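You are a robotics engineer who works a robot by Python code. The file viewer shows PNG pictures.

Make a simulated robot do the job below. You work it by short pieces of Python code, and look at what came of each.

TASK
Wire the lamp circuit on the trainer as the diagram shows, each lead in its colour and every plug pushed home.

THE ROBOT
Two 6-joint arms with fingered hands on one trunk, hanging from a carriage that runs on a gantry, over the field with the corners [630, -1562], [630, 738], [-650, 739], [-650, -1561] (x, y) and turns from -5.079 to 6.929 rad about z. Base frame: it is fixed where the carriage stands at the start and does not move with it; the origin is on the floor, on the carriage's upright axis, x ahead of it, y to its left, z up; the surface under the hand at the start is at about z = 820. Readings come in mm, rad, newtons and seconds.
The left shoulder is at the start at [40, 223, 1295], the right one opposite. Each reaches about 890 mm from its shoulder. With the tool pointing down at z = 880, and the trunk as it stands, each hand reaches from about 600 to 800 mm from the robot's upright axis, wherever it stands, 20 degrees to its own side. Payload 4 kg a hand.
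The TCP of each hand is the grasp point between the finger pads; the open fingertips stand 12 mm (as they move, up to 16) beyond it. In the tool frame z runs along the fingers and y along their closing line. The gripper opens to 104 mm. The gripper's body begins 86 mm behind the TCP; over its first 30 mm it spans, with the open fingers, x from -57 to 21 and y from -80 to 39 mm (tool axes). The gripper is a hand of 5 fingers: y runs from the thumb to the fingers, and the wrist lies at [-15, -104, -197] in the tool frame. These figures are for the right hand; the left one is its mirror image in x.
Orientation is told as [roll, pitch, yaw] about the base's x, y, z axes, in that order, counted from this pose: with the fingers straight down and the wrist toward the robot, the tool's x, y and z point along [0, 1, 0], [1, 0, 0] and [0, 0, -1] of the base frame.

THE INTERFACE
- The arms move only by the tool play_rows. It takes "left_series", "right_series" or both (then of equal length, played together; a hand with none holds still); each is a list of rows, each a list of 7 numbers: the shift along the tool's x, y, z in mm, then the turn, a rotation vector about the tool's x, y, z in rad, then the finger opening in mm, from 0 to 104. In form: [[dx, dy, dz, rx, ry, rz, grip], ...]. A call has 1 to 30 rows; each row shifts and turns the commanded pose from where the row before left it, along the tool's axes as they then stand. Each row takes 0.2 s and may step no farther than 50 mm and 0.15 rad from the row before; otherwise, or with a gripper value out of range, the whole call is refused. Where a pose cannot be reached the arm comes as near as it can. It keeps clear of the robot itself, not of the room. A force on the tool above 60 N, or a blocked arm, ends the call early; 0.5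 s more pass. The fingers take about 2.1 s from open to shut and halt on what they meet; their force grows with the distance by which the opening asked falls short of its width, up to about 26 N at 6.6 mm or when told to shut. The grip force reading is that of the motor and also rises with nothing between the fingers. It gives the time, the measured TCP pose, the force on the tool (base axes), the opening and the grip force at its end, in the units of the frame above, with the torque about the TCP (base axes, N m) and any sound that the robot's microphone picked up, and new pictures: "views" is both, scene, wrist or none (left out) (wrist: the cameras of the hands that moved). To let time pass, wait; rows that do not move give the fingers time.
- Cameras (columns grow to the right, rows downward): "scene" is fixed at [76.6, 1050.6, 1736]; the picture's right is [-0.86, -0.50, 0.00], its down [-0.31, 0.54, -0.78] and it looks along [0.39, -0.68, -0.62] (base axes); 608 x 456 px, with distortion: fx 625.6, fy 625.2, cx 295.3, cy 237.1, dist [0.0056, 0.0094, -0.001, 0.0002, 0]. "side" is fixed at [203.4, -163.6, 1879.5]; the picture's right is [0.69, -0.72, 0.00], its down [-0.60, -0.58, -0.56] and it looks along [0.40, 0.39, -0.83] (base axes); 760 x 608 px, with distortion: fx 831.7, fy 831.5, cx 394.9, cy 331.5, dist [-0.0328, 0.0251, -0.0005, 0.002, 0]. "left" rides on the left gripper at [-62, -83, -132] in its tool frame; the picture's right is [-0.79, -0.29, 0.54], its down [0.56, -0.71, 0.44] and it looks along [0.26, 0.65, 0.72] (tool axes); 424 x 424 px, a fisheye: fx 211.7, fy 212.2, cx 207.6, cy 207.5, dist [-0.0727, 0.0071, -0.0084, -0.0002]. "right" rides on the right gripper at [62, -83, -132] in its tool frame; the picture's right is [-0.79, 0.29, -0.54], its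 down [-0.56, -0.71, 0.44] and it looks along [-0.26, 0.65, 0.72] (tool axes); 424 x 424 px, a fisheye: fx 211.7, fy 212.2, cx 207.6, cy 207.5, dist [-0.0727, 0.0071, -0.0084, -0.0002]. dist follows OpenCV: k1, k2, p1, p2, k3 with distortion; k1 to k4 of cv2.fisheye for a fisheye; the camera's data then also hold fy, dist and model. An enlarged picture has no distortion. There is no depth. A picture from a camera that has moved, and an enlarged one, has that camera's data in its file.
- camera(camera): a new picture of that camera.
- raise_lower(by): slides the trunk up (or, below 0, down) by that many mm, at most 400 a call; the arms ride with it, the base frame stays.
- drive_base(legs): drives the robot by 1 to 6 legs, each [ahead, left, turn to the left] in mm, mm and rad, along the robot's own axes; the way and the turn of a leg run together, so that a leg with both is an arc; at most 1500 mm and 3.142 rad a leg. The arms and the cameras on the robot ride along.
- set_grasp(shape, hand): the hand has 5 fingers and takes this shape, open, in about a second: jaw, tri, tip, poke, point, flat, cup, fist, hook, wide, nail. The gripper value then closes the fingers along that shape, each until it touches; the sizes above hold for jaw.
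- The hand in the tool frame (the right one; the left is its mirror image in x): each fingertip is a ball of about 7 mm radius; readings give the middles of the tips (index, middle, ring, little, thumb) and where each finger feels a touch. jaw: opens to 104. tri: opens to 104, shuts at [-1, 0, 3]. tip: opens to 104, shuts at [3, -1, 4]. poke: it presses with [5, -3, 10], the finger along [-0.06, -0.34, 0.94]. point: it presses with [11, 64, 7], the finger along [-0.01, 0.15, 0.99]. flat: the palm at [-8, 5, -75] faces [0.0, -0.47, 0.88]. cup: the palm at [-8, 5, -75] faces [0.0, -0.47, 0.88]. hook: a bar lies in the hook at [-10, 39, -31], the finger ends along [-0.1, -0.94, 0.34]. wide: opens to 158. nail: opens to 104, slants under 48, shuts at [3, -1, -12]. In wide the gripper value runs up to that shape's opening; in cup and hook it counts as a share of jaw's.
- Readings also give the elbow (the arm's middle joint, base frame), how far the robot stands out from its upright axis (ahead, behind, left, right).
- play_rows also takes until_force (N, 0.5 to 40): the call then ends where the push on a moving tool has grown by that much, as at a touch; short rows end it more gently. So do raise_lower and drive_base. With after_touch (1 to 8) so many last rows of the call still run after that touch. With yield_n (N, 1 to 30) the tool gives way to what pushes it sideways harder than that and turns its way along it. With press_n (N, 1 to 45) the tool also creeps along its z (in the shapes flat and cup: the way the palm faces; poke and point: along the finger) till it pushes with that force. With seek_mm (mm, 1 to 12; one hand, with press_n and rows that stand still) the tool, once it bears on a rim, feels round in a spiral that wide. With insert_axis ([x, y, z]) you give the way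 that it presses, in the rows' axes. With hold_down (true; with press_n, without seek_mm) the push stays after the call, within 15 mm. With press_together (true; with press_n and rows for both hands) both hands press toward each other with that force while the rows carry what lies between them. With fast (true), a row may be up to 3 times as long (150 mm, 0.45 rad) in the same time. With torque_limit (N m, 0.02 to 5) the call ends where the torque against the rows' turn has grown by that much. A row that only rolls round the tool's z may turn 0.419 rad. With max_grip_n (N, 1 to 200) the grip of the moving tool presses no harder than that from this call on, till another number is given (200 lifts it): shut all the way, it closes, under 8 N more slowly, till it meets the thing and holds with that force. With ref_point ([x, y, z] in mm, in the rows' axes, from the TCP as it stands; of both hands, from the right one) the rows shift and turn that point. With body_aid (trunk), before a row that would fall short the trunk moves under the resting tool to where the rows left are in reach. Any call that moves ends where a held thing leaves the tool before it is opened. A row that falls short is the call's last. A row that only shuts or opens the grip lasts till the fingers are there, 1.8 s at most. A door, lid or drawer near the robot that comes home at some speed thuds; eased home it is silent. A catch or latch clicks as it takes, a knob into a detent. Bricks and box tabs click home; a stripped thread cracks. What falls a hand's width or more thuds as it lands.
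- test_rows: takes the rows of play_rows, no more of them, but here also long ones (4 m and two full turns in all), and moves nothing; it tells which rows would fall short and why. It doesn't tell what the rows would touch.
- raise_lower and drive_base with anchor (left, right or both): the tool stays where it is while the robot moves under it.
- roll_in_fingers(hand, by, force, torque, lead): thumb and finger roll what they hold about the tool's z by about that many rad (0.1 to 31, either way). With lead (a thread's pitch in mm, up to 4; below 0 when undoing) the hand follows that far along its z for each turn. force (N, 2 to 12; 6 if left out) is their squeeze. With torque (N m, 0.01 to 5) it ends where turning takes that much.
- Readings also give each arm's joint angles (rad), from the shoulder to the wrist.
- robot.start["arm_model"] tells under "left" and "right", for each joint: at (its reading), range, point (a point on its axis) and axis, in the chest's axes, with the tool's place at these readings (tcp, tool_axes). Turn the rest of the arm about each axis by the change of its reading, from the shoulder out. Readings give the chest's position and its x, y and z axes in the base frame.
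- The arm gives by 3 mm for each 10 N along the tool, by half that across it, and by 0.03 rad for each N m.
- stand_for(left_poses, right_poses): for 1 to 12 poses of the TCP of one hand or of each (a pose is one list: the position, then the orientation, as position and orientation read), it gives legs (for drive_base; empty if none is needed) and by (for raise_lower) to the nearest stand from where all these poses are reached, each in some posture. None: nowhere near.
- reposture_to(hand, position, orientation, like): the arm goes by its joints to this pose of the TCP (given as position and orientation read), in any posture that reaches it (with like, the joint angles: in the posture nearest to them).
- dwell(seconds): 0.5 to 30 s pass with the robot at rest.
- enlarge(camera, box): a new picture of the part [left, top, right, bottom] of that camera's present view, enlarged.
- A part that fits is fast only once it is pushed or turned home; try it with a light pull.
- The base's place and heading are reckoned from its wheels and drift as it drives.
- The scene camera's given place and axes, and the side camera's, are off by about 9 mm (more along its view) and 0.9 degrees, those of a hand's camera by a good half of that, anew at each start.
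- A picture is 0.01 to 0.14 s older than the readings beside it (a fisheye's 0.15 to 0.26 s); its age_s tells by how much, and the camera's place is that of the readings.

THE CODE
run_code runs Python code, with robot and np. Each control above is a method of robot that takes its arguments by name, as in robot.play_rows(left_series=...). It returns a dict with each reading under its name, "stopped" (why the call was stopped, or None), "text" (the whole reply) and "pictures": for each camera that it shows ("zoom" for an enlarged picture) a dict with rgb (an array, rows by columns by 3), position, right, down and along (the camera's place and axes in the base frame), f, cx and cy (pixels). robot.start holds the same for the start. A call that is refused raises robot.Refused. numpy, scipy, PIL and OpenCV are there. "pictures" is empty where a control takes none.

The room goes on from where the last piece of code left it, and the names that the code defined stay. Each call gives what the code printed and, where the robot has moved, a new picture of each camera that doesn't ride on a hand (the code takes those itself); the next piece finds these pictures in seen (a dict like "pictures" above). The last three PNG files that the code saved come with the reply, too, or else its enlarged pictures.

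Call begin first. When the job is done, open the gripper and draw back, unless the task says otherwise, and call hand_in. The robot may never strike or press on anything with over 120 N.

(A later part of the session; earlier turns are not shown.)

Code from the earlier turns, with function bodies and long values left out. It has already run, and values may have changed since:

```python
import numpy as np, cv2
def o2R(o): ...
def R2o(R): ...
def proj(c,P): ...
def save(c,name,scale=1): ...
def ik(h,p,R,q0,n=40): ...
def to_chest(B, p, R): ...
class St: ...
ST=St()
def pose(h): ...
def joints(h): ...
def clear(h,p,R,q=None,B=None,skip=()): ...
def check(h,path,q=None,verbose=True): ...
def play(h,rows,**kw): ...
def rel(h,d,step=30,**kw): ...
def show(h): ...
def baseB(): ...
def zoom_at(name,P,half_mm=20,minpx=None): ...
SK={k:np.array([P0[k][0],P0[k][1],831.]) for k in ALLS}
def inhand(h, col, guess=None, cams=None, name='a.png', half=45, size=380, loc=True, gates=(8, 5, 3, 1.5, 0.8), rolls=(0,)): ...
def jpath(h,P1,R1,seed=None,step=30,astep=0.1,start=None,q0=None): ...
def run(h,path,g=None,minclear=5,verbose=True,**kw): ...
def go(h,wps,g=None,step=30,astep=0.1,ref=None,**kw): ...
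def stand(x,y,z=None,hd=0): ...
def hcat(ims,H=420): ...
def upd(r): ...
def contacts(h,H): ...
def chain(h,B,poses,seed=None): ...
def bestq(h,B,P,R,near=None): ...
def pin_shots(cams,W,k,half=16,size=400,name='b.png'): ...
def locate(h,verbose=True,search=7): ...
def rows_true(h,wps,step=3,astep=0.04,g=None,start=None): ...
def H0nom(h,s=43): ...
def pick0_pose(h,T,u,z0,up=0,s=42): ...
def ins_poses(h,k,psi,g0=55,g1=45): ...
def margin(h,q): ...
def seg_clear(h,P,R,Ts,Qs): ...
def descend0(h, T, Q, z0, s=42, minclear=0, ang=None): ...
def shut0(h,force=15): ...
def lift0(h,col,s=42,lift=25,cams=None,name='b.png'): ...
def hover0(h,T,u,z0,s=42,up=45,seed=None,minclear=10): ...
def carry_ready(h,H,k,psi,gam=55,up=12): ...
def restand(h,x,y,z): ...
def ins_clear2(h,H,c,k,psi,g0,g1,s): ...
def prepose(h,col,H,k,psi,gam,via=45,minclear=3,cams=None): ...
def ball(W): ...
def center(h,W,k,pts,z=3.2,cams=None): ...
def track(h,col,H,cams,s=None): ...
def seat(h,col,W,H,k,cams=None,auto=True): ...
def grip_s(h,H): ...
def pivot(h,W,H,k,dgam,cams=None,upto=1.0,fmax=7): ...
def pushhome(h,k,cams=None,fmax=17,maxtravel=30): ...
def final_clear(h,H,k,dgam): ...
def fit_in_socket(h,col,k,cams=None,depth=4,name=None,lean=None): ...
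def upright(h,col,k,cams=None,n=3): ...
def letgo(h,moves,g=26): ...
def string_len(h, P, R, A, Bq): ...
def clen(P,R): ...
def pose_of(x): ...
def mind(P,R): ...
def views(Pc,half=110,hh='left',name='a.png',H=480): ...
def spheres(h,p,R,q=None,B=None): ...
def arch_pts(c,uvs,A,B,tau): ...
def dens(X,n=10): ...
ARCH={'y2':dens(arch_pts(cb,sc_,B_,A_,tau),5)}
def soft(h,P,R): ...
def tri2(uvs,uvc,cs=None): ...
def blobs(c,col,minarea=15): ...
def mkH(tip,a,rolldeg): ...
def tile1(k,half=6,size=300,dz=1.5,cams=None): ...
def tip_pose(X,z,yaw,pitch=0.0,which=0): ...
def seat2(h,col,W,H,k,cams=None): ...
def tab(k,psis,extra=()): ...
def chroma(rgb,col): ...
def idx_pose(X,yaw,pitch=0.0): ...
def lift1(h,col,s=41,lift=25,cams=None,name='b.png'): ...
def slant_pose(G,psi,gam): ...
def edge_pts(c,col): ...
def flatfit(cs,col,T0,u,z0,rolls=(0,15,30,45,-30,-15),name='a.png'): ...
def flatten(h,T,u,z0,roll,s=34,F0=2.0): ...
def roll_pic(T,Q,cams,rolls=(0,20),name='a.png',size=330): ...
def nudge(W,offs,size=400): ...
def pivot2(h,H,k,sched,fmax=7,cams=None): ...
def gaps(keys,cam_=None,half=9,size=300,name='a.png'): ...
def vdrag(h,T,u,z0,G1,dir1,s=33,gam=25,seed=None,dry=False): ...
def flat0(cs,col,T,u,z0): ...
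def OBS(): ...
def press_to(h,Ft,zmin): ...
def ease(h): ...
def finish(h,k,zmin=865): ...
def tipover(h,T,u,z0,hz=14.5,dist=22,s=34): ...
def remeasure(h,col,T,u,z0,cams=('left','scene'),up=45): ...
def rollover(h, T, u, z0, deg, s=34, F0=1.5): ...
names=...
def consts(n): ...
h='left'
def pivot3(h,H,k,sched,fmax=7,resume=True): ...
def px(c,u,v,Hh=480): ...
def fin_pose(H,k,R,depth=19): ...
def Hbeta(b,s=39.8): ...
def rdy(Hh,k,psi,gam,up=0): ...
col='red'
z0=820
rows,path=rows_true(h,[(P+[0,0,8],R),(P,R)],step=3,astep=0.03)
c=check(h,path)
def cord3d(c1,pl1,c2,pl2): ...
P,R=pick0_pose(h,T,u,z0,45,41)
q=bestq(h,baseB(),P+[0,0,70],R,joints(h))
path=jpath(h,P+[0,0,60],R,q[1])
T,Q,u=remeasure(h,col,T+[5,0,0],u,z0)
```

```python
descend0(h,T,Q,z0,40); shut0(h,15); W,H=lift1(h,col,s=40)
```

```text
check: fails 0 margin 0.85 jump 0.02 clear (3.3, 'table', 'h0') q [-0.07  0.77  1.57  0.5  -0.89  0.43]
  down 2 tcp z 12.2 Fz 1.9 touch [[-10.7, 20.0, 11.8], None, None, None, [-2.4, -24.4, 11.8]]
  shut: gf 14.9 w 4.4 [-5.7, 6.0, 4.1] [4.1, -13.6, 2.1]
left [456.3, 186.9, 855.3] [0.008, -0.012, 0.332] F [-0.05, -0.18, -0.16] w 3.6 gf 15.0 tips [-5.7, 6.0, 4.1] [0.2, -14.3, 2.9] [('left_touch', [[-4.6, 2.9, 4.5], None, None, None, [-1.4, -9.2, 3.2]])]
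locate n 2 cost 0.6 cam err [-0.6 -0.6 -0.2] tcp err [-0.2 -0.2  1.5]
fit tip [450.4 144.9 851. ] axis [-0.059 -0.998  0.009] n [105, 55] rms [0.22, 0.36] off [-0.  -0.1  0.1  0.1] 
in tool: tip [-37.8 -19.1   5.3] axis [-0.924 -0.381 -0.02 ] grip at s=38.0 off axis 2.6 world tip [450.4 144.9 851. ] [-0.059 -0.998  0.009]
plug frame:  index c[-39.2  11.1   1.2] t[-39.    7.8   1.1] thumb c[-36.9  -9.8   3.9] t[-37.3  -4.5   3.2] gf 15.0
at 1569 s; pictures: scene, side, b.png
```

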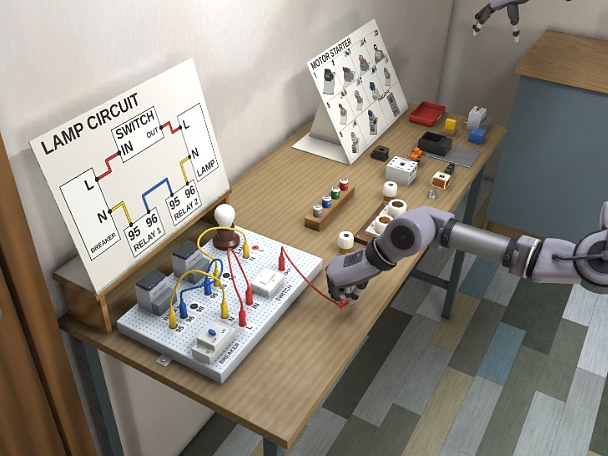

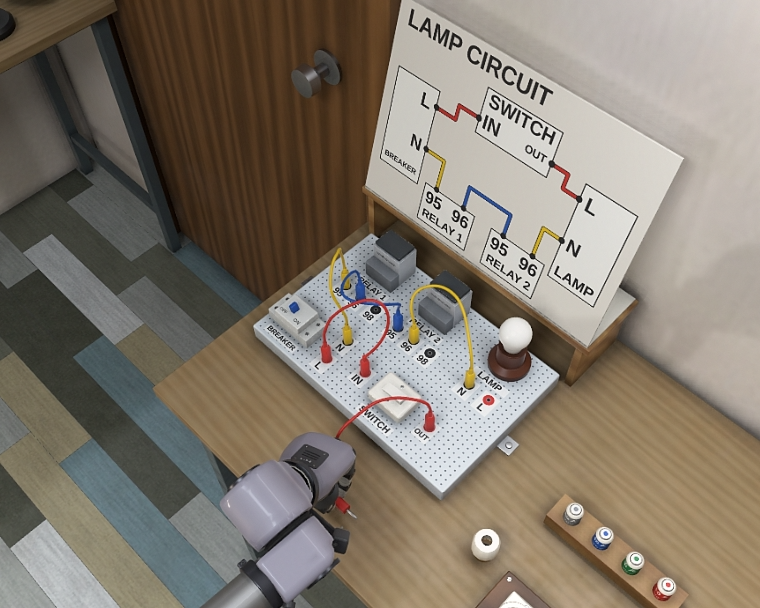

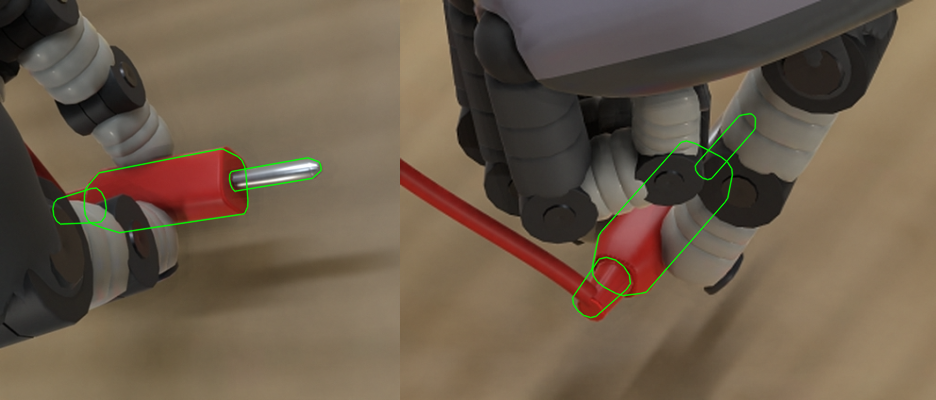

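```python
k='LL'; del ARCH['r2']
def wp(P,psi,gam): return np.array(P,float),carry_ready(h,H,k,psi,gam,0)[1]
Pr,Rr=carry_ready(h,H,k,-20,64,25); print(np.round(Pr),np.round(R2o(Rr),2))
WP=[wp((468,160,895),-3,12),wp((515,100,935),-10,35),wp((595,65,950),-15,50),wp((665,95,938),-18,58),(Pr,Rr)]
for P,R in WP: print(clear(h,P,R)[:3],soft(h,P,R))
fin=[carry_ready(h,H,k,-20,64,0),fin_pose(H,k,carry_ready(h,H,k,-20,53,0)[1])]
for P,R in fin: print('fin',np.round(R2o(R),2),clear(h,P,R)[:3])
for B in [baseB(),(30,-400,0,1290),(70,-400,0,1260),(110,-400,0,1230),(150,-400,0,1220),(150,-370,0,1200),(150,-430,0,1200)]:
    print(np.round(B),['%.2f'%chain(h,B,[x])[0] for x in WP+fin])
```

```text
[712. 146. 915.] [ 1.1  -0.38 -0.23]
[(63.8, 'table', 'h7'), (79.7, 'board', 'h1'), (103.1, 'switch', 'h3')] (170.5, 'r1', 'h18')
[(77.6, 'stuff', 'h28'), (80.3, 'board', 'h0'), (87.7, 'roll', 'h0')] (183.9, 'y1', 'h1')
[(52.6, 'stuff', 'h28'), (79.3, 'roll', 'h8'), (90.3, 'board', 'h7')] (145.9, 'y1', 'h0')
[(18.7, 'stuff', 'h28'), (42.1, 'roll', 'h28'), (68.3, 'plugOUT', 'h7')] (81.7, 'y1', 'h0')
[(8.0, 'plugLN', 'h7'), (16.0, 'lamp', 'h1'), (19.3, 'lamp', 'h1')] (14.8, 'y1', 'h7')
fin [ 1.1  -0.38 -0.23] [(6.7, 'plugLN', 'h7'), (16.0, 'lamp', 'h1'), (17.2, 'roll', 'h28')]
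fin [ 0.9  -0.35 -0.15] [(12.6, 'roll', 'h28'), (13.7, 'board', 'h7'), (16.4, 'stuff', 'h28')]
[  -9. -381.    0. 1306.] ['0.73', '0.47', '0.28', '0.34', '0.02', '-0.16', '-0.03']
[  30 -400    0 1290] ['0.62', '0.59', '0.36', '0.40', '0.19', '0.19', '0.17']
[  70 -400    0 1260] ['-1.00', '0.41', '0.40', '0.43', '0.27', '0.24', '0.32']
[ 110 -400    0 1230] ['-1.00', '0.23', '0.44', '0.48', '0.39', '0.34', '0.46']
[ 150 -400    0 1220] ['-1.00', '-1.00', '0.30', '0.55', '0.46', '0.41', '0.53']
[ 150 -370    0 1200] ['-1.00', '-1.00', '0.24', '0.43', '0.54', '0.48', '0.52']
[ 150 -430    0 1200] ['-1.00', '-1.00', '0.29', '0.59', '0.47', '0.41', '0.54']
at 1569 s; pictures: none, as the robot has not moved
```

```python
go(h,WP[:2],step=7,astep=0.05,until_force=4); show(h)
restand(h,90,-400,1250)
go(h,[(np.array([595,72,955.]),WP[2][1])],step=7,astep=0.05,until_force=4); show(h)
views([600,160,920],140)
```

```text
check: fails 0 margin 0.47 jump 0.05 clear (29.8, 'table', 'h0') q [ 0.07  0.32  1.77 -0.4  -1.02  0.17]
left [515.9, 99.3, 938.5] [0.572, -0.271, 0.117] F [-1.1, 0.7, 0.8] w 3.3 gf 15.8 tips [-5.7, 6.0, 4.1] [0.2, -14.3, 2.9] [('left_touch', [[-4.9, 3.1, 2.9], None, None, None, [-1.1, -8.5, 2.8]])]
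stand [  87.5   -400.7      0.002 1251.2  ]
check: fails 0 margin 0.34 jump 0.07 clear (57.6, 'stuff', 'h28') q [ 0.01  0.3   1.96 -0.55 -1.    0.02]
left [594.4, 72.9, 956.0] [0.847, -0.335, -0.045] F [-0.6, -0.1, 0.4] w 3.4 gf 15.0 tips [-5.7, 6.0, 4.1] [-0.5, -12.4, 3.1] [('left_touch', [[-4.9, 2.4, 4.1], None, None, None, [-1.6, -9.0, 3.1]])]
at 1583 s; pictures: scene, side, a.png
```

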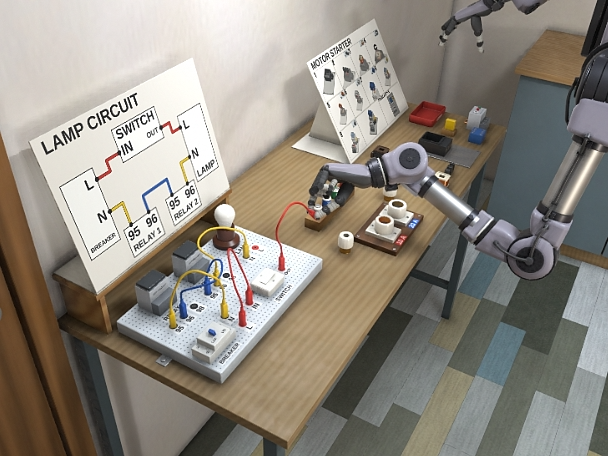

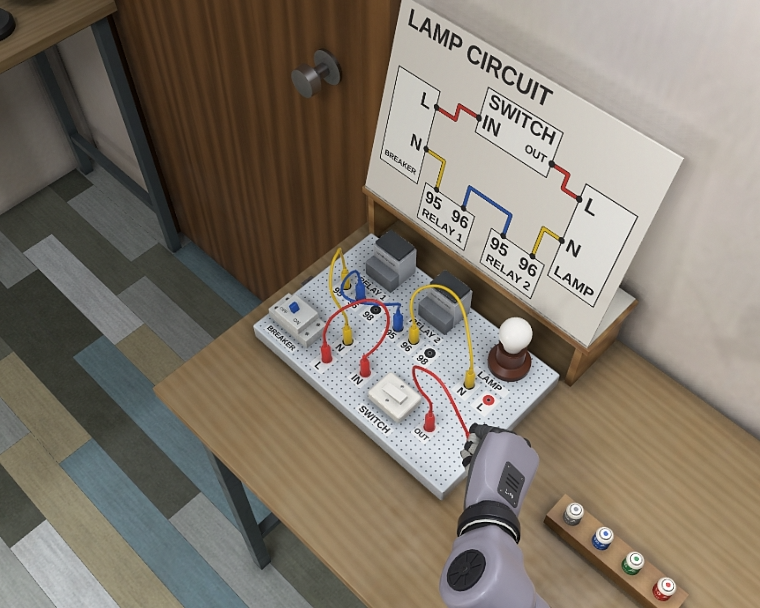

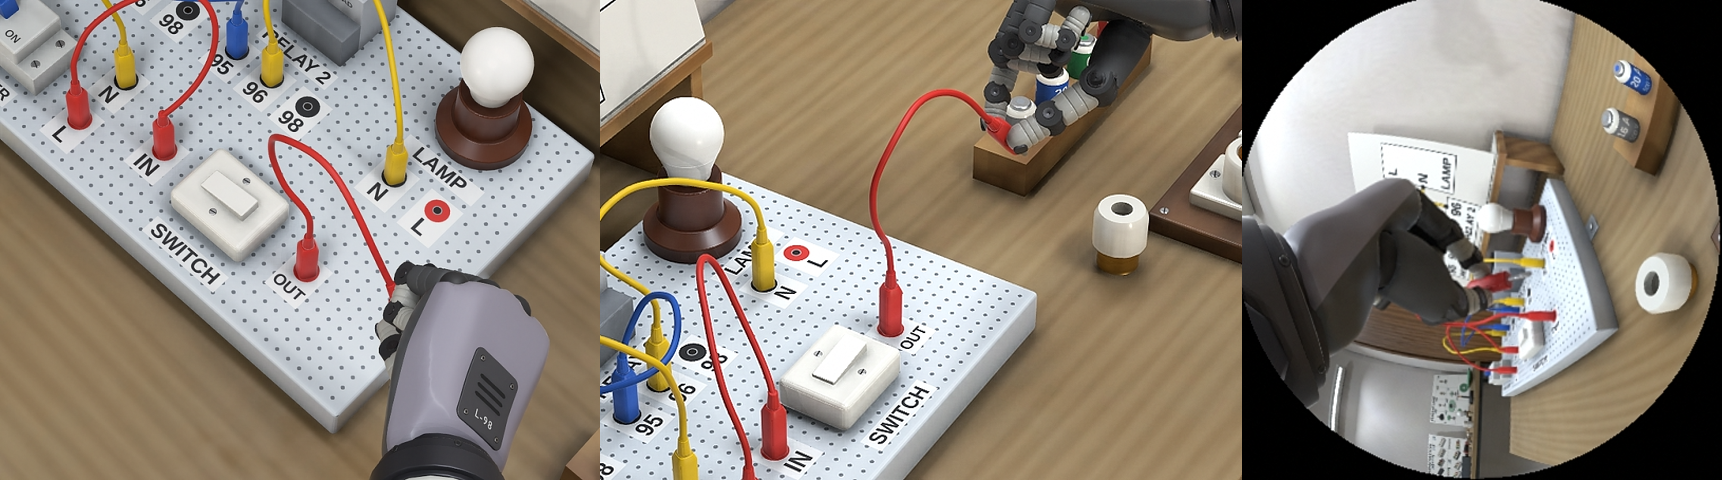

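```python
go(h,[(np.array([670,105,945.]),WP[3][1])],step=7,astep=0.05,until_force=4,minclear=10)
restand(h,150,-385,1212); locate(h)
P,R=carry_ready(h,H,k,-20,62,30); P=P+[-3,-14,0]
rows,path=rows_true(h,[(P,R)],step=5,astep=0.04); c=check(h,path); print(min(soft(h,*x) for x in path)); assert c[0]==0 and c[3][0]>8
play(h,rows,until_force=4); upd(robot.dwell(seconds=0.5)); show(h)
W,H=inhand(h,col,H,name='b.png',cams=(h,'scene'),size=380,gates=(5,3,1.5,0.8),half=40); contacts(h,H); print(ball(W)-SK[k])
views(SK[k]+[-30,20,40],110)
```

```text
check: fails 0 margin 0.46 jump 0.03 clear (26.0, 'stuff', 'h28') q [ 0.16  0.32  1.62 -0.68 -0.73  0.08]
stand [ 149.1   -383.8      0.003 1213.9  ]
locate n 3 cost 2.0 cam err [-0.6 -1.3  0.6] tcp err [-0.6 -0.9  2. ]
check: fails 0 margin 0.52 jump 0.02 clear (-8.2, 'stuff', 'fore') q [ 0.09  0.38  1.68 -0.71 -0.72  0.11]
(28.6, 'y1', 'h7')
Traceback (most recent call last):
  File "code274", line 4, in <module>
    rows,path=rows_true(h,[(P,R)],step=5,astep=0.04); c=check(h,path); print(min(soft(h,*x) for x in path)); assert c[0]==0 and c[3][0]>8
                                                                                                                    ^^^^^^^^^^^^^^^^^^^^^
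AssertionError
at 1590 s; pictures: scene, side, 3886_zoom.png, 3887_zoom.png, 3888_zoom.png
```

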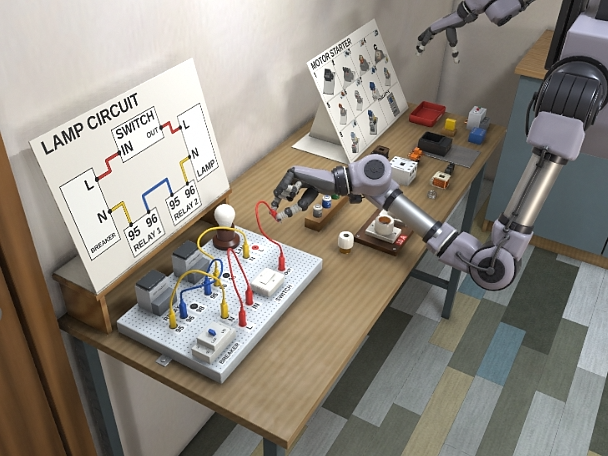

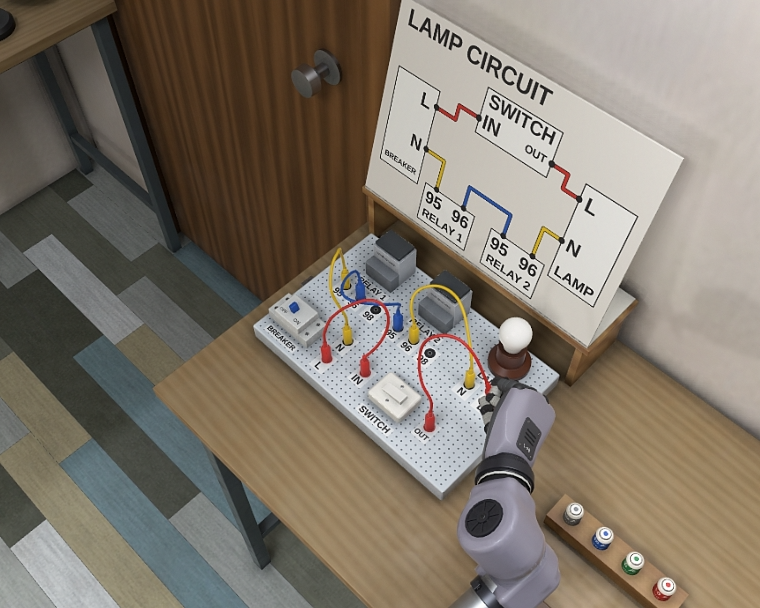

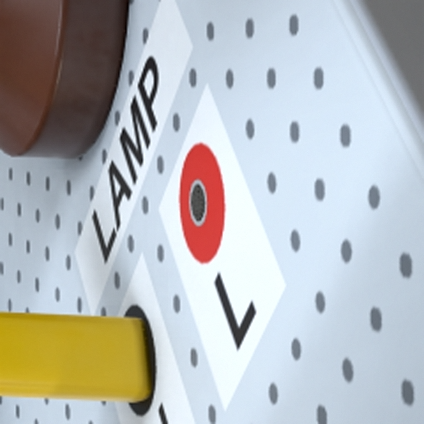

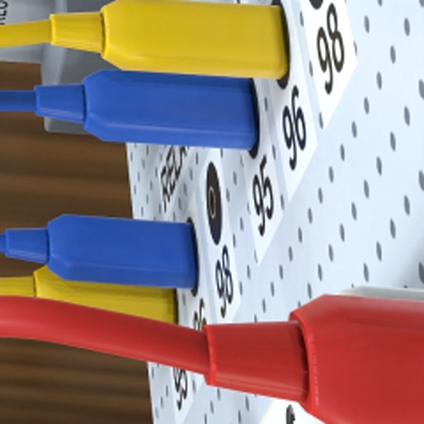

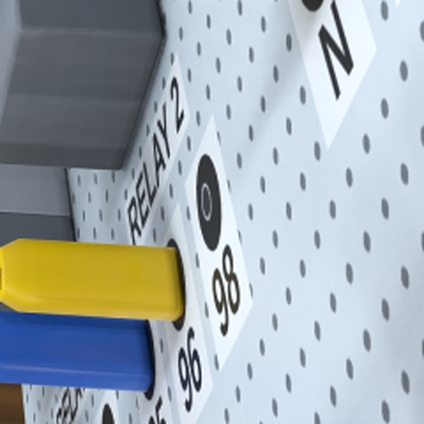

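```python
O=OBS() if callable(OBS) else OBS
print([o for o in (O.items() if isinstance(O,dict) else O) if 'stuff' in str(o) or 'roll' in str(o)])
p,R0=pose(h); print([(s[2],np.round(s[0]),s[1]) for s in spheres(h,p,R0,joints(h),baseB()) if not s[2].startswith('h')], ST.r[h+'_elbow'] if h+'_elbow' in ST.r else None)
print(clear(h,p,R0,joints(h),baseB())[:4])
fin=[carry_ready(h,H,k,-20,64,25),carry_ready(h,H,k,-20,64,0),fin_pose(H,k,carry_ready(h,H,k,-20,53,0)[1])]
for B in [(150,-385,0,1212),(150,-385,0,1250),(150,-385,0,1290),(150,-340,0,1250),(150,-300,0,1250),(150,-300,0,1290),(110,-340,0,1250),(110,-300,0,1250)]:
    out=[]
    for P,R in fin:
        q,ok=ik(h,*to_chest(B,P,R),joints(h)); out.append(([x for x in clear(h,P,R,q,B) if not x[2].startswith('h')][0],'%.2f'%chain(h,B,[(P,R)])[0]))
    print(B,out)
```

```text
[('roll', (528, -15, 820), (566, 25, 870)), ('stuff', (420, -900, 820), (900, -30, 890))]
[('w5', array([ 550.,    3., 1011.]), 48), ('w4', array([ 506.,  -28., 1022.]), 52), ('elbow', array([220., -35., 894.]), 62), ('fore', array([323., -37., 901.]), 42), ('fore', array([369., -35., 931.]), 42), ('fore', array([414., -32., 961.]), 42), ('fore', array([460., -30., 991.]), 42), ('upper', array([ 199., -119., 1108.]), 50), ('upper', array([ 209.,  -78., 1003.]), 50)] [220.2, -33.6, 892.3]
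[(23.9, 'stuff', 'fore'), (45.3, 'roll', 'h28'), (62.0, 'table', 'fore'), (64.1, 'plugOUT', 'h7')]
(150, -385, 0, 1212) [((-3.9, 'stuff', 'fore'), '0.53'), ((-6.5, 'stuff', 'fore'), '0.48'), ((-10.7, 'stuff', 'fore'), '0.54')]
(150, -385, 0, 1250) [((9.3, 'stuff', 'fore'), '0.45'), ((1.9, 'stuff', 'fore'), '0.40'), ((2.4, 'stuff', 'fore'), '0.50')]
Traceback (most recent call last):
  File "code275", line 9, in <module>
    q,ok=ik(h,*to_chest(B,P,R),joints(h)); out.append(([x for x in clear(h,P,R,q,B) if not x[2].startswith('h')][0],'%.2f'%chain(h,B,[(P,R)])[0]))
                                                       ~~~~~~~~~~~~~~~~~~~~~~~~~~~~~~~~~~~~~~~~~~~~~~~~~~~~~~~~~^^^
IndexError: list index out of range
at 1590 s; pictures: none, as the robot has not moved
```

```python
def armclear(h,P,R,B):
    q,ok=ik(h,*to_chest(B,P,R),joints(h)); best=(1e9,)
    for c_,r_,n_ in spheres(h,P,R,q,B):
        if n_.startswith('h'): continue
        for nm,lo,hi in O:
            d=np.linalg.norm(np.maximum(0,np.maximum(np.array(lo)-c_,c_-np.array(hi))))-r_
            if d<best[0]: best=(round(float(d),1),nm,n_,np.round(c_).tolist())
    return best
for B in [(150,-385,0,1250),(150,-385,0,1290),(150,-340,0,1250),(150,-340,0,1280),(150,-300,0,1250),(150,-300,0,1290),(110,-340,0,1250),(110,-300,0,1250)]:
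    print(B,[(armclear(h,P,R,B)[:3],'%.2f'%chain(h,B,[(P,R)])[0]) for P,R in fin])
c=zoom_at('scene',np.array([560,-70,840.]),130); im=cv2.resize(c['rgb'],None,fx=1.5,fy=1.5)
def boxl(im,c,lo,hi,kk,colr):
    V=np.array([[x,y,z] for x in (lo[0],hi[0]) for y in (lo[1],hi[1]) for z in (lo[2],hi[2])],float); uv=(proj(c,V)+.5)*kk-.5
    for i in range(8):
        for j in range(i):
            if bin(i^j).count('1')==1: cv2.line(im,tuple(np.round(uv[i]).astype(int).tolist()),tuple(np.round(uv[j]).astype(int).tolist()),colr,1,cv2.LINE_AA)
boxl(im,c,(420,-200,820),(760,-30,890),1.5,(0,255,0)); boxl(im,c,(528,-15,820),(566,25,870),1.5,(255,0,255)); save(im,'a.png')
```

```text
(150, -385, 0, 1250) [((9.3, 'stuff', 'fore'), '0.45'), ((1.9, 'stuff', 'fore'), '0.40'), ((2.4, 'stuff', 'fore'), '0.50')]
(150, -385, 0, 1290) [((26.6, 'stuff', 'fore'), '0.38'), ((13.8, 'stuff', 'fore'), '0.35'), ((18.9, 'stuff', 'fore'), '0.40')]
(150, -340, 0, 1250) [((3.2, 'stuff', 'fore'), '0.43'), ((-1.0, 'stuff', 'fore'), '0.43'), ((-3.2, 'stuff', 'fore'), '0.39')]
(150, -340, 0, 1280) [((16.6, 'stuff', 'fore'), '0.43'), ((7.9, 'stuff', 'fore'), '0.40'), ((9.7, 'stuff', 'fore'), '0.39')]
(150, -300, 0, 1250) [((-1.1, 'stuff', 'fore'), '0.32'), ((-2.9, 'stuff', 'fore'), '0.33'), ((-6.9, 'stuff', 'fore'), '0.28')]
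(150, -300, 0, 1290) [((17.9, 'stuff', 'fore'), '0.33'), ((9.6, 'stuff', 'fore'), '0.34'), ((11.5, 'stuff', 'fore'), '0.29')]
(110, -340, 0, 1250) [((3.0, 'stuff', 'fore'), '0.40'), ((-1.4, 'stuff', 'fore'), '0.40'), ((-1.9, 'stuff', 'fore'), '0.37')]
(110, -300, 0, 1250) [((0.6, 'stuff', 'fore'), '0.31'), ((-2.2, 'stuff', 'fore'), '0.31'), ((-4.2, 'stuff', 'fore'), '0.27')]
at 1590 s; pictures: a.png
```

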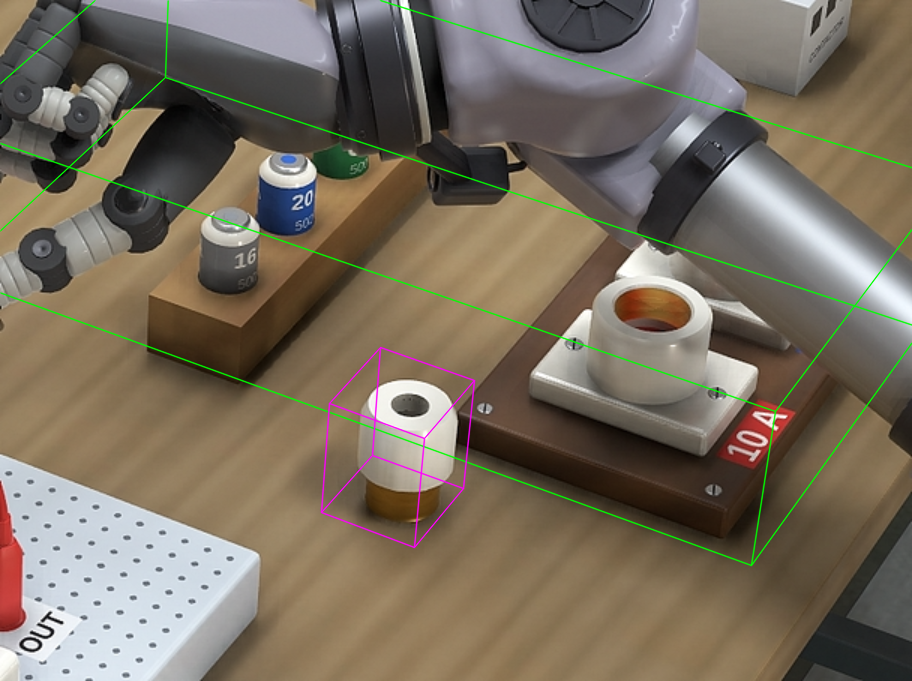

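```python
restand(h,baseB()[0],baseB()[1],1290); locate(h)
P,R=carry_ready(h,H,k,-20,62,30); P=P+[-3,-14,0]
rows,path=rows_true(h,[(P,R)],step=5,astep=0.04); c=check(h,path); print(min(soft(h,*x) for x in path)); assert c[0]==0 and c[3][0]>8
play(h,rows,until_force=4); upd(robot.dwell(seconds=0.5)); show(h)
W,H=inhand(h,col,H,name='b.png',cams=(h,'scene'),size=380,gates=(5,3,1.5,0.8),half=40); contacts(h,H); print(ball(W)-SK[k])
views(SK[k]+[-30,20,40],110)
```

```text
stand [ 149.8   -382.9      0.003 1287.5  ]
locate n 3 cost 1.6 cam err [ 0.3 -1.2  1. ] tcp err [-0.  -1.7  2.1]
check: fails 0 margin 0.48 jump 0.03 clear (14.6, 'stuff', 'h28') q [ 0.05  0.36  1.46 -1.01 -0.55  0.46]
(28.5, 'y1', 'h7')
left [710.2, 135.6, 919.7] [1.065, -0.361, -0.197] F [0.19, -0.01, -0.05] w 3.7 gf 15.0 tips [-5.7, 6.0, 4.1] [1.2, -14.6, 3.2] [('left_touch', [[-4.2, 2.4, 4.4], None, None, None, [-1.2, -9.5, 2.8]])]
locate n 2 cost 0.5 cam err [-0.7 -0.4  0.1] tcp err [-1.2 -2.1 -0.1]
fit tip [703.5 119.9 879.7] axis [-0.115 -0.49  -0.864] n [92, 83] rms [0.29, 0.29] off [-0.1 -0.   0.   0.1] 
in tool: tip [-38.8 -16.6   5.1] axis [-0.946 -0.32  -0.051] grip at s=38.4 off axis 3.4 world tip [703.5 119.9 879.7] [-0.115 -0.49  -0.864]
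plug frame:  index c[-38.5  11.2   1.2] t[-38.8   7.3   1.5] thumb c[-38.4 -10.1   5.6] t[-37.7  -4.5   5.1] gf 15.0
[ -0.753 -14.487  31.618]
at 1595 s; pictures: scene, side, b.png, a.png
```

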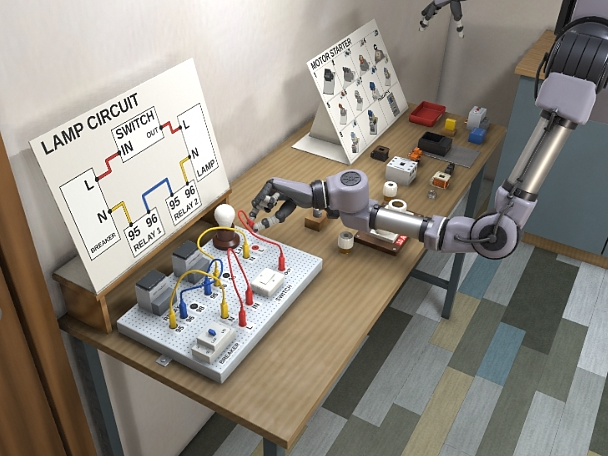

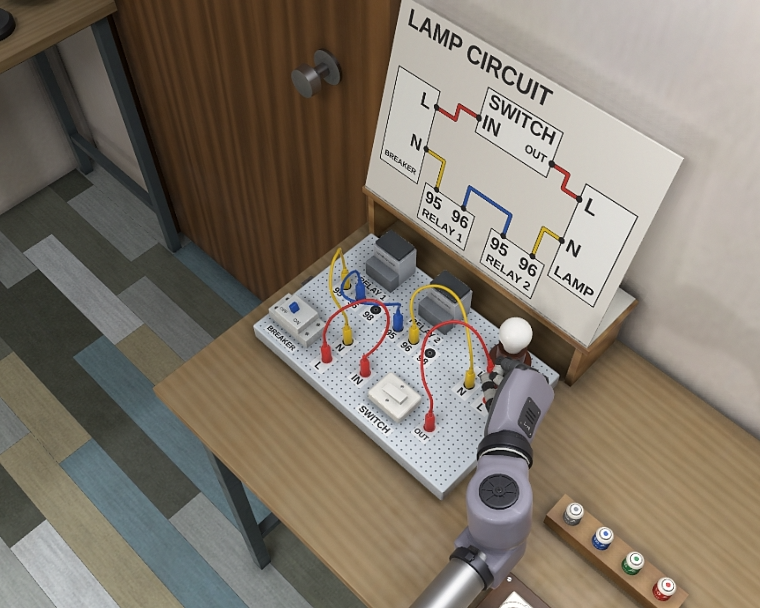

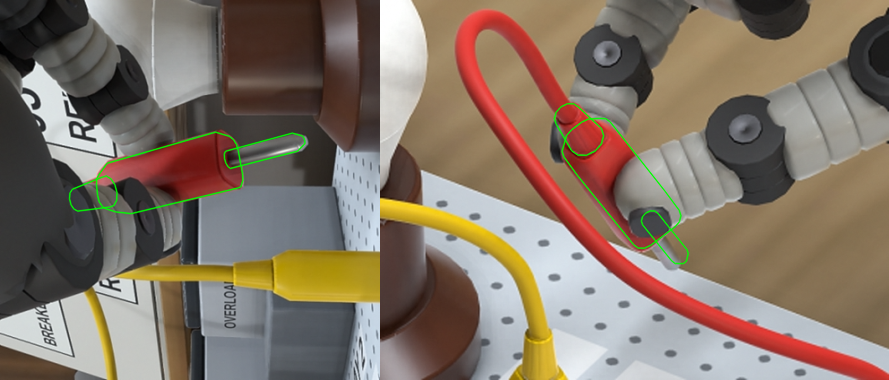

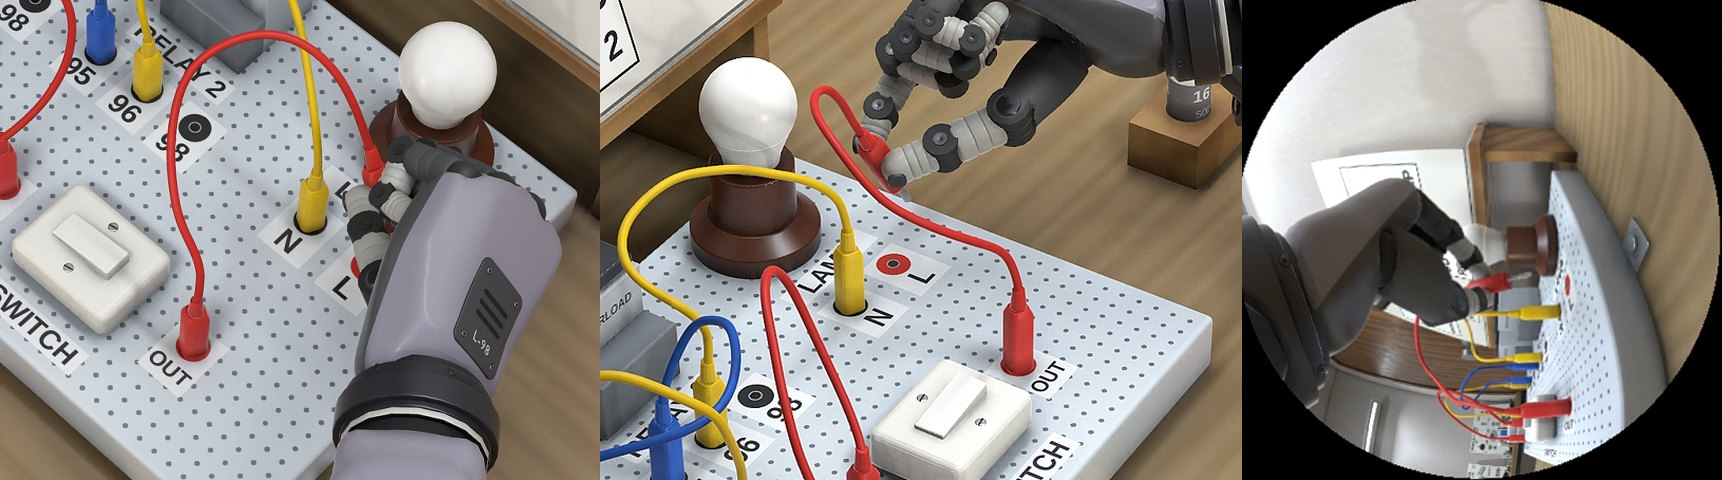

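```python
for psi in (-14,-18,-22,-26):
    for gam in (60,63):
        P,R_=carry_ready(h,H,k,psi,gam,0); S=[s for s in spheres(h,P,R_) if s[2]=='h28'][0]
        print(psi,gam,np.round(R2o(R_),2),clear(h,P,R_,joints(h),baseB())[:4],np.round(S[0]),S[1],'q %.2f'%chain(h,baseB(),[(P,R_)])[0])
```

```text
-14 60 [0.09 0.04 0.05] [(5.1, 'plugLN', 'h7'), (13.8, 'lamp', 'h1'), (16.9, 'lamp', 'h2'), (19.8, 'lampbase', 'h0')] [612.  15. 872.] 19 q 0.43
-14 63 [0.14 0.02 0.06] [(6.9, 'plugLN', 'h7'), (15.2, 'lamp', 'h1'), (18.4, 'lamp', 'h2'), (20.6, 'lampbase', 'h0')] [611.  14. 865.] 19 q 0.42
-18 60 [ 0.09  0.04 -0.02] [(5.0, 'plugLN', 'h7'), (14.4, 'lamp', 'h1'), (18.2, 'lamp', 'h2'), (18.4, 'roll', 'h28')] [603.  21. 872.] 19 q 0.36
-18 63 [ 0.14  0.02 -0.01] [(6.8, 'plugLN', 'h7'), (15.9, 'lamp', 'h1'), (18.0, 'roll', 'h28'), (19.2, 'lamp', 'h1')] [603.  20. 865.] 19 q 0.35
-22 60 [ 0.09  0.04 -0.09] [(5.0, 'plugLN', 'h7'), (11.0, 'roll', 'h28'), (15.1, 'lamp', 'h1'), (18.5, 'lamp', 'h1')] [596.  29. 872.] 19 q 0.28
-22 63 [ 0.14  0.02 -0.08] [(6.8, 'plugLN', 'h7'), (10.4, 'roll', 'h28'), (16.9, 'lamp', 'h1'), (19.7, 'lamp', 'h1')] [595.  28. 865.] 19 q 0.28
-26 60 [ 0.09  0.04 -0.16] [(5.1, 'plugLN', 'h7'), (6.4, 'roll', 'h28'), (16.0, 'lamp', 'h1'), (18.3, 'lampbase', 'h0')] [588.  37. 872.] 19 q 0.21
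-26 63 [ 0.14  0.02 -0.15] [(5.5, 'roll', 'h28'), (6.8, 'plugLN', 'h7'), (17.9, 'lamp', 'h1'), (19.4, 'lampbase', 'h0')] [588.  36. 865.] 19 q 0.20
at 1595 s; pictures: none, as the robot has not moved
```

```python
users=[n for n in names if hasattr(globals()[n],'__code__') and 'R0' in globals()[n].__code__.co_names]; print(users, np.round(R0,2))
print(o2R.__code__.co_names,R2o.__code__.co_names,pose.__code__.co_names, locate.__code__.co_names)
print(np.round(pose(h)[1],2)); print(np.round(ST.true[1],2))
R0=np.array([[0,1,0],[1,0,0],[0,0,-1.]])
print(np.round(pose(h)[1],2), R2o(pose(h)[1]), ST.r[h+'_orientation'])
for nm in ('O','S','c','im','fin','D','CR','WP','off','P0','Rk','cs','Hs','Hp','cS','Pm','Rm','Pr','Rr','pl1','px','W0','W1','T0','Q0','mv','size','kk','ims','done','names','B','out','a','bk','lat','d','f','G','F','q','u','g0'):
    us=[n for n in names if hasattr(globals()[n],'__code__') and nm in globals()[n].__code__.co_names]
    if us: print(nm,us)
```

```text
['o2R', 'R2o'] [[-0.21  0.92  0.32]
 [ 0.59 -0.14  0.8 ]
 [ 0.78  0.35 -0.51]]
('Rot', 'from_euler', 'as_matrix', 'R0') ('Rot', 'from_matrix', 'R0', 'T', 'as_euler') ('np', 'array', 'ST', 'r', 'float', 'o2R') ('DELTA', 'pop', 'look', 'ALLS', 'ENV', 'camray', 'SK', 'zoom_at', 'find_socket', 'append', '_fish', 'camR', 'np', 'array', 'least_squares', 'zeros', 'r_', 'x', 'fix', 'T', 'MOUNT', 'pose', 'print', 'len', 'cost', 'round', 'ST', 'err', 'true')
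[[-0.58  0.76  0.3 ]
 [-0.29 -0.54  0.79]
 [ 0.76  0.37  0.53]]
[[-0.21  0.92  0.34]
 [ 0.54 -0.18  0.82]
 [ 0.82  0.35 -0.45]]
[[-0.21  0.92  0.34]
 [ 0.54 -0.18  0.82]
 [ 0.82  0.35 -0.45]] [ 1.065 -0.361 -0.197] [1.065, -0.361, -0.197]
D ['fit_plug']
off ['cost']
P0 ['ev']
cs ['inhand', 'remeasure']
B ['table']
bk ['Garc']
at 1595 s; pictures: none, as the robot has not moved
```

```python
locate(h); P,R=carry_ready(h,H,k,-18,62,5)
rows,path=rows_true(h,[(P+[-1,-7,12],R),(P+[0,-2,3],R),(P,R)],step=2.5,astep=0.03); c=check(h,path); assert c[0]==0 and c[3][0]>4
play(h,rows,until_force=3); upd(robot.dwell(seconds=0.5)); show(h)
W,H=inhand(h,col,H,name='a.png',cams=(h,'scene'),size=380,gates=(2.5,1.5,0.8),half=40); contacts(h,H); print(ball(W)-SK[k])
pin_shots((h,'scene'),W,k,half=12)
```

```text
locate n 2 cost 0.5 cam err [-0.7 -0.4  0.1] tcp err [-1.2 -2.1 -0.1]
check: fails 0 margin 0.51 jump 0.01 clear (6.2, 'plugLN', 'h7') q [ 0.07  0.37  1.34 -1.14 -0.51  0.56]
left [715.9, 148.5, 900.8] [1.114, -0.335, -0.212] F [0.03, -0.07, -0.42] w 3.6 gf 15.4 tips [-5.7, 6.0, 4.1] [1.2, -14.6, 3.2] [('left_touch', [[-4.3, 1.9, 3.7], None, None, None, [-1.0, -8.7, 2.2]])]
locate n 1 cost 0.8 cam err [ 0.2 -0.4 -1.3] tcp err [-1.7 -2.3  0.3]
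fit tip [708.9 135.5 860.7] axis [-0.119 -0.44  -0.89 ] n [89, 84] rms [0.29, 0.36] off [-0.  -0.  -0.   0.1] 
in tool: tip [-38.6 -16.    6. ] axis [-0.948 -0.314 -0.041] grip at s=38.0 off axis 3.9 world tip [708.9 135.5 860.7] [-0.119 -0.44  -0.89 ]
plug frame:  index c[-38.   11.    1.7] t[-38.    6.8   2.8] thumb c[-38.  -10.3   6.1] t[-37.8  -3.9   6.1] gf 15.4
[ 4.622  0.948 12.665]
at 1599 s; hardest press of base, trunk or arm so far: 48 N; pictures: scene, side, a.png, b.png
```

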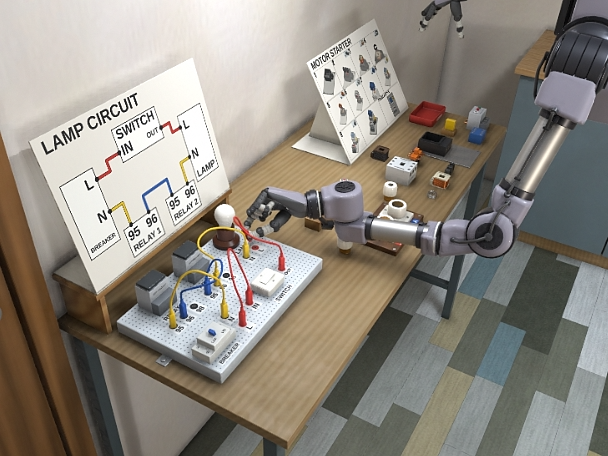

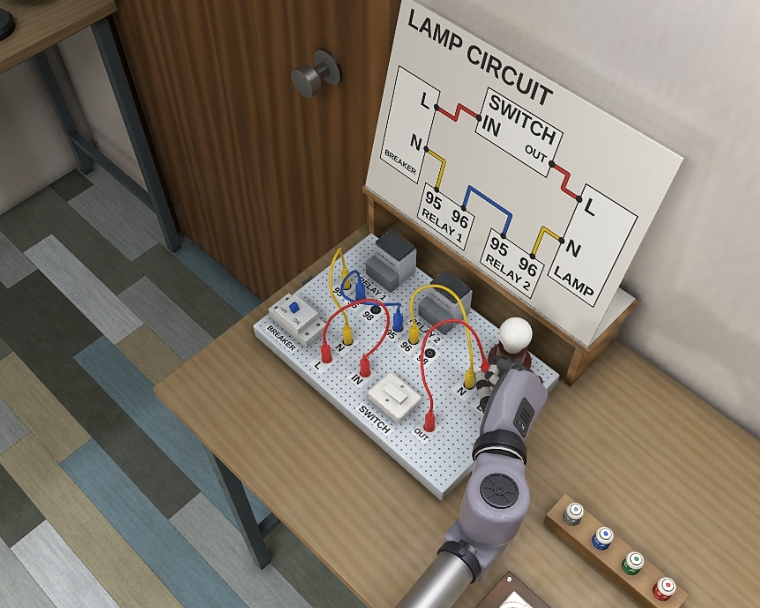

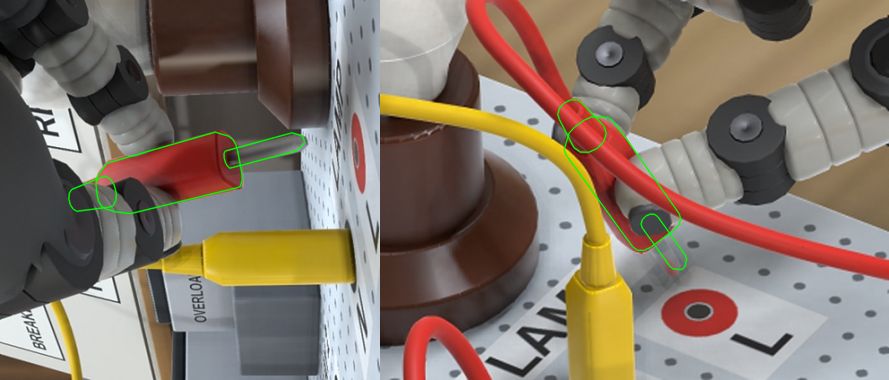

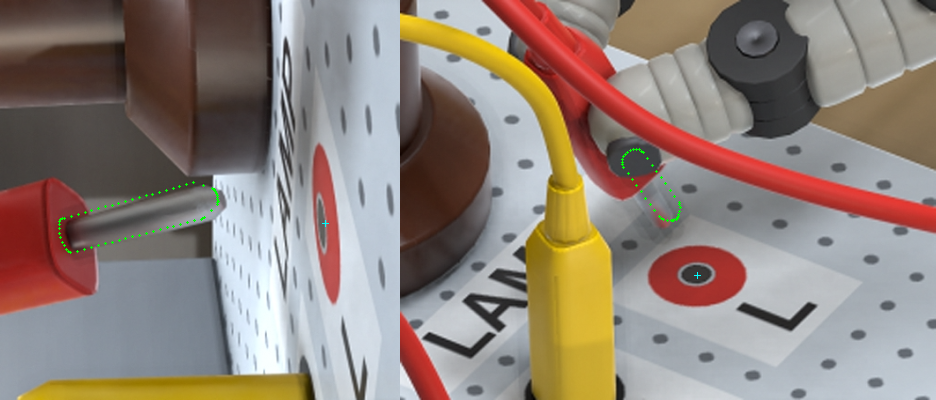

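```python
p,R=pose(h); print(joints(h),ST.r.get(h+'_elbow'),[(s[2],np.round(s[0])) for s in spheres(h,p,R,joints(h),baseB()) if not s[2].startswith('h') or s[2]=='h28'])
print(ST.r['text'])
cA=zoom_at('scene',np.array([500,-30,890.]),130); cB=zoom_at('side',np.array([520,-20,890.]),130)
save(hcat([cA['rgb'],cB['rgb']],600),'a.png')
rel(h,[-2,-10,22],step=4); upd(robot.dwell(seconds=0.5)); show(h)
cA2=zoom_at('scene',np.array([500,-30,890.]),130); cB2=zoom_at('side',np.array([520,-20,890.]),130)
save(hcat([cA2['rgb'],cB2['rgb']],600),'b.png')
```

```text
[ 0.073  0.382  1.335 -1.171 -0.497  0.604] [244.3, -29.9, 973.9] [('h28', array([608.,  23., 876.])), ('w5', array([596.,  40., 954.])), ('w4', array([550.,   9., 961.])), ('elbow', array([242., -31., 972.])), ('fore', array([334., -12., 929.])), ('fore', array([388.,  -6., 937.])), ('fore', array([442.,  -1., 945.])), ('fore', array([496.,   4., 953.])), ('upper', array([ 207., -117., 1183.])), ('upper', array([ 224.,  -75., 1079.]))]
time: 1598.9
left_position: [715.9, 148.5, 900.8]
left_orientation: [1.114, -0.335, -0.212]
left_contact_force: [0.0, 0.3, -0.5]
left_mean force: [0.03, -0.07, -0.42]
left_ft_torque: [-0.01, 0.01, 0.02]
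left_grip_width: 3.6
left_finger_force: 15.4
left_shape: tip
left_fingertips: [[-5.7, 6.0, 4.1], [10.0, -2.4, -59.7], [27.7, -4.7, -66.7], [42.6, -7.1, -70.9], [1.2, -14.6, 3.2]]
left_touch: [[-4.3, 1.9, 3.7], -, -, -, [-1.0, -8.7, 2.2]]
left_joint angles: [0.073, 0.382, 0.0, 1.335, -1.171, -0.497, 0.604]
left_elbow: [244.3, -29.9, 973.9]
right_position: [636.5, -767.6, 1084.1]
right_orientation: [0.002, 0.0, 0.001]
right_contact_force: [0.5, -0.2, -0.5]
right_mean force: [-0.01, 0.18, 0.15]
right_ft_torque: [0.02, 0.02, -0.02]
right_grip_width: 103.9
right_finger_force: 0.2
right_shape: jaw
right_fingertips: [[10.5, 58.1, 2.6], [-10.2, 59.5, 4.6], [-31.0, 58.4, -0.2], [-54.7, 55.1, -17.8], [-0.1, -58.1, 2.2]]
right_joint angles: [-0.375, 1.977, 0.0, 2.253, 0.904, -0.656, 1.25]
right_elbow: [271.2, -923.5, 1406.0]
the left forearm leant on something, up to 48 N
trunk travel left (down, up): [-621.0, 179.0]
robot x, y, heading: [149.6, -380.3, 0.003]
stands out: [590.0, 94.0, 549.0, 619.0]
chest position: [149.8, -383.0, 1287.8]
chest axes: [[1.0, 0.0035, 0.0001], [-0.0035, 1.0, 0.0002], [-0.0001, -0.0002, 1.0]]
hardest press of base, trunk or arm so far: 48 N
left [711.4, 139.6, 917.7] [1.111, -0.324, -0.209] F [-0.1, -0.05, 0.01] w 3.6 gf 14.8 tips [-5.7, 6.0, 4.1] [1.2, -14.6, 3.2] [('left_touch', [[-5.1, 2.5, 3.8], None, None, None, [-0.6, -9.4, 3.0]])]
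at 1601 s; hardest press of base, trunk or arm so far: 48 N; pictures: scene, side, a.png, b.png
```

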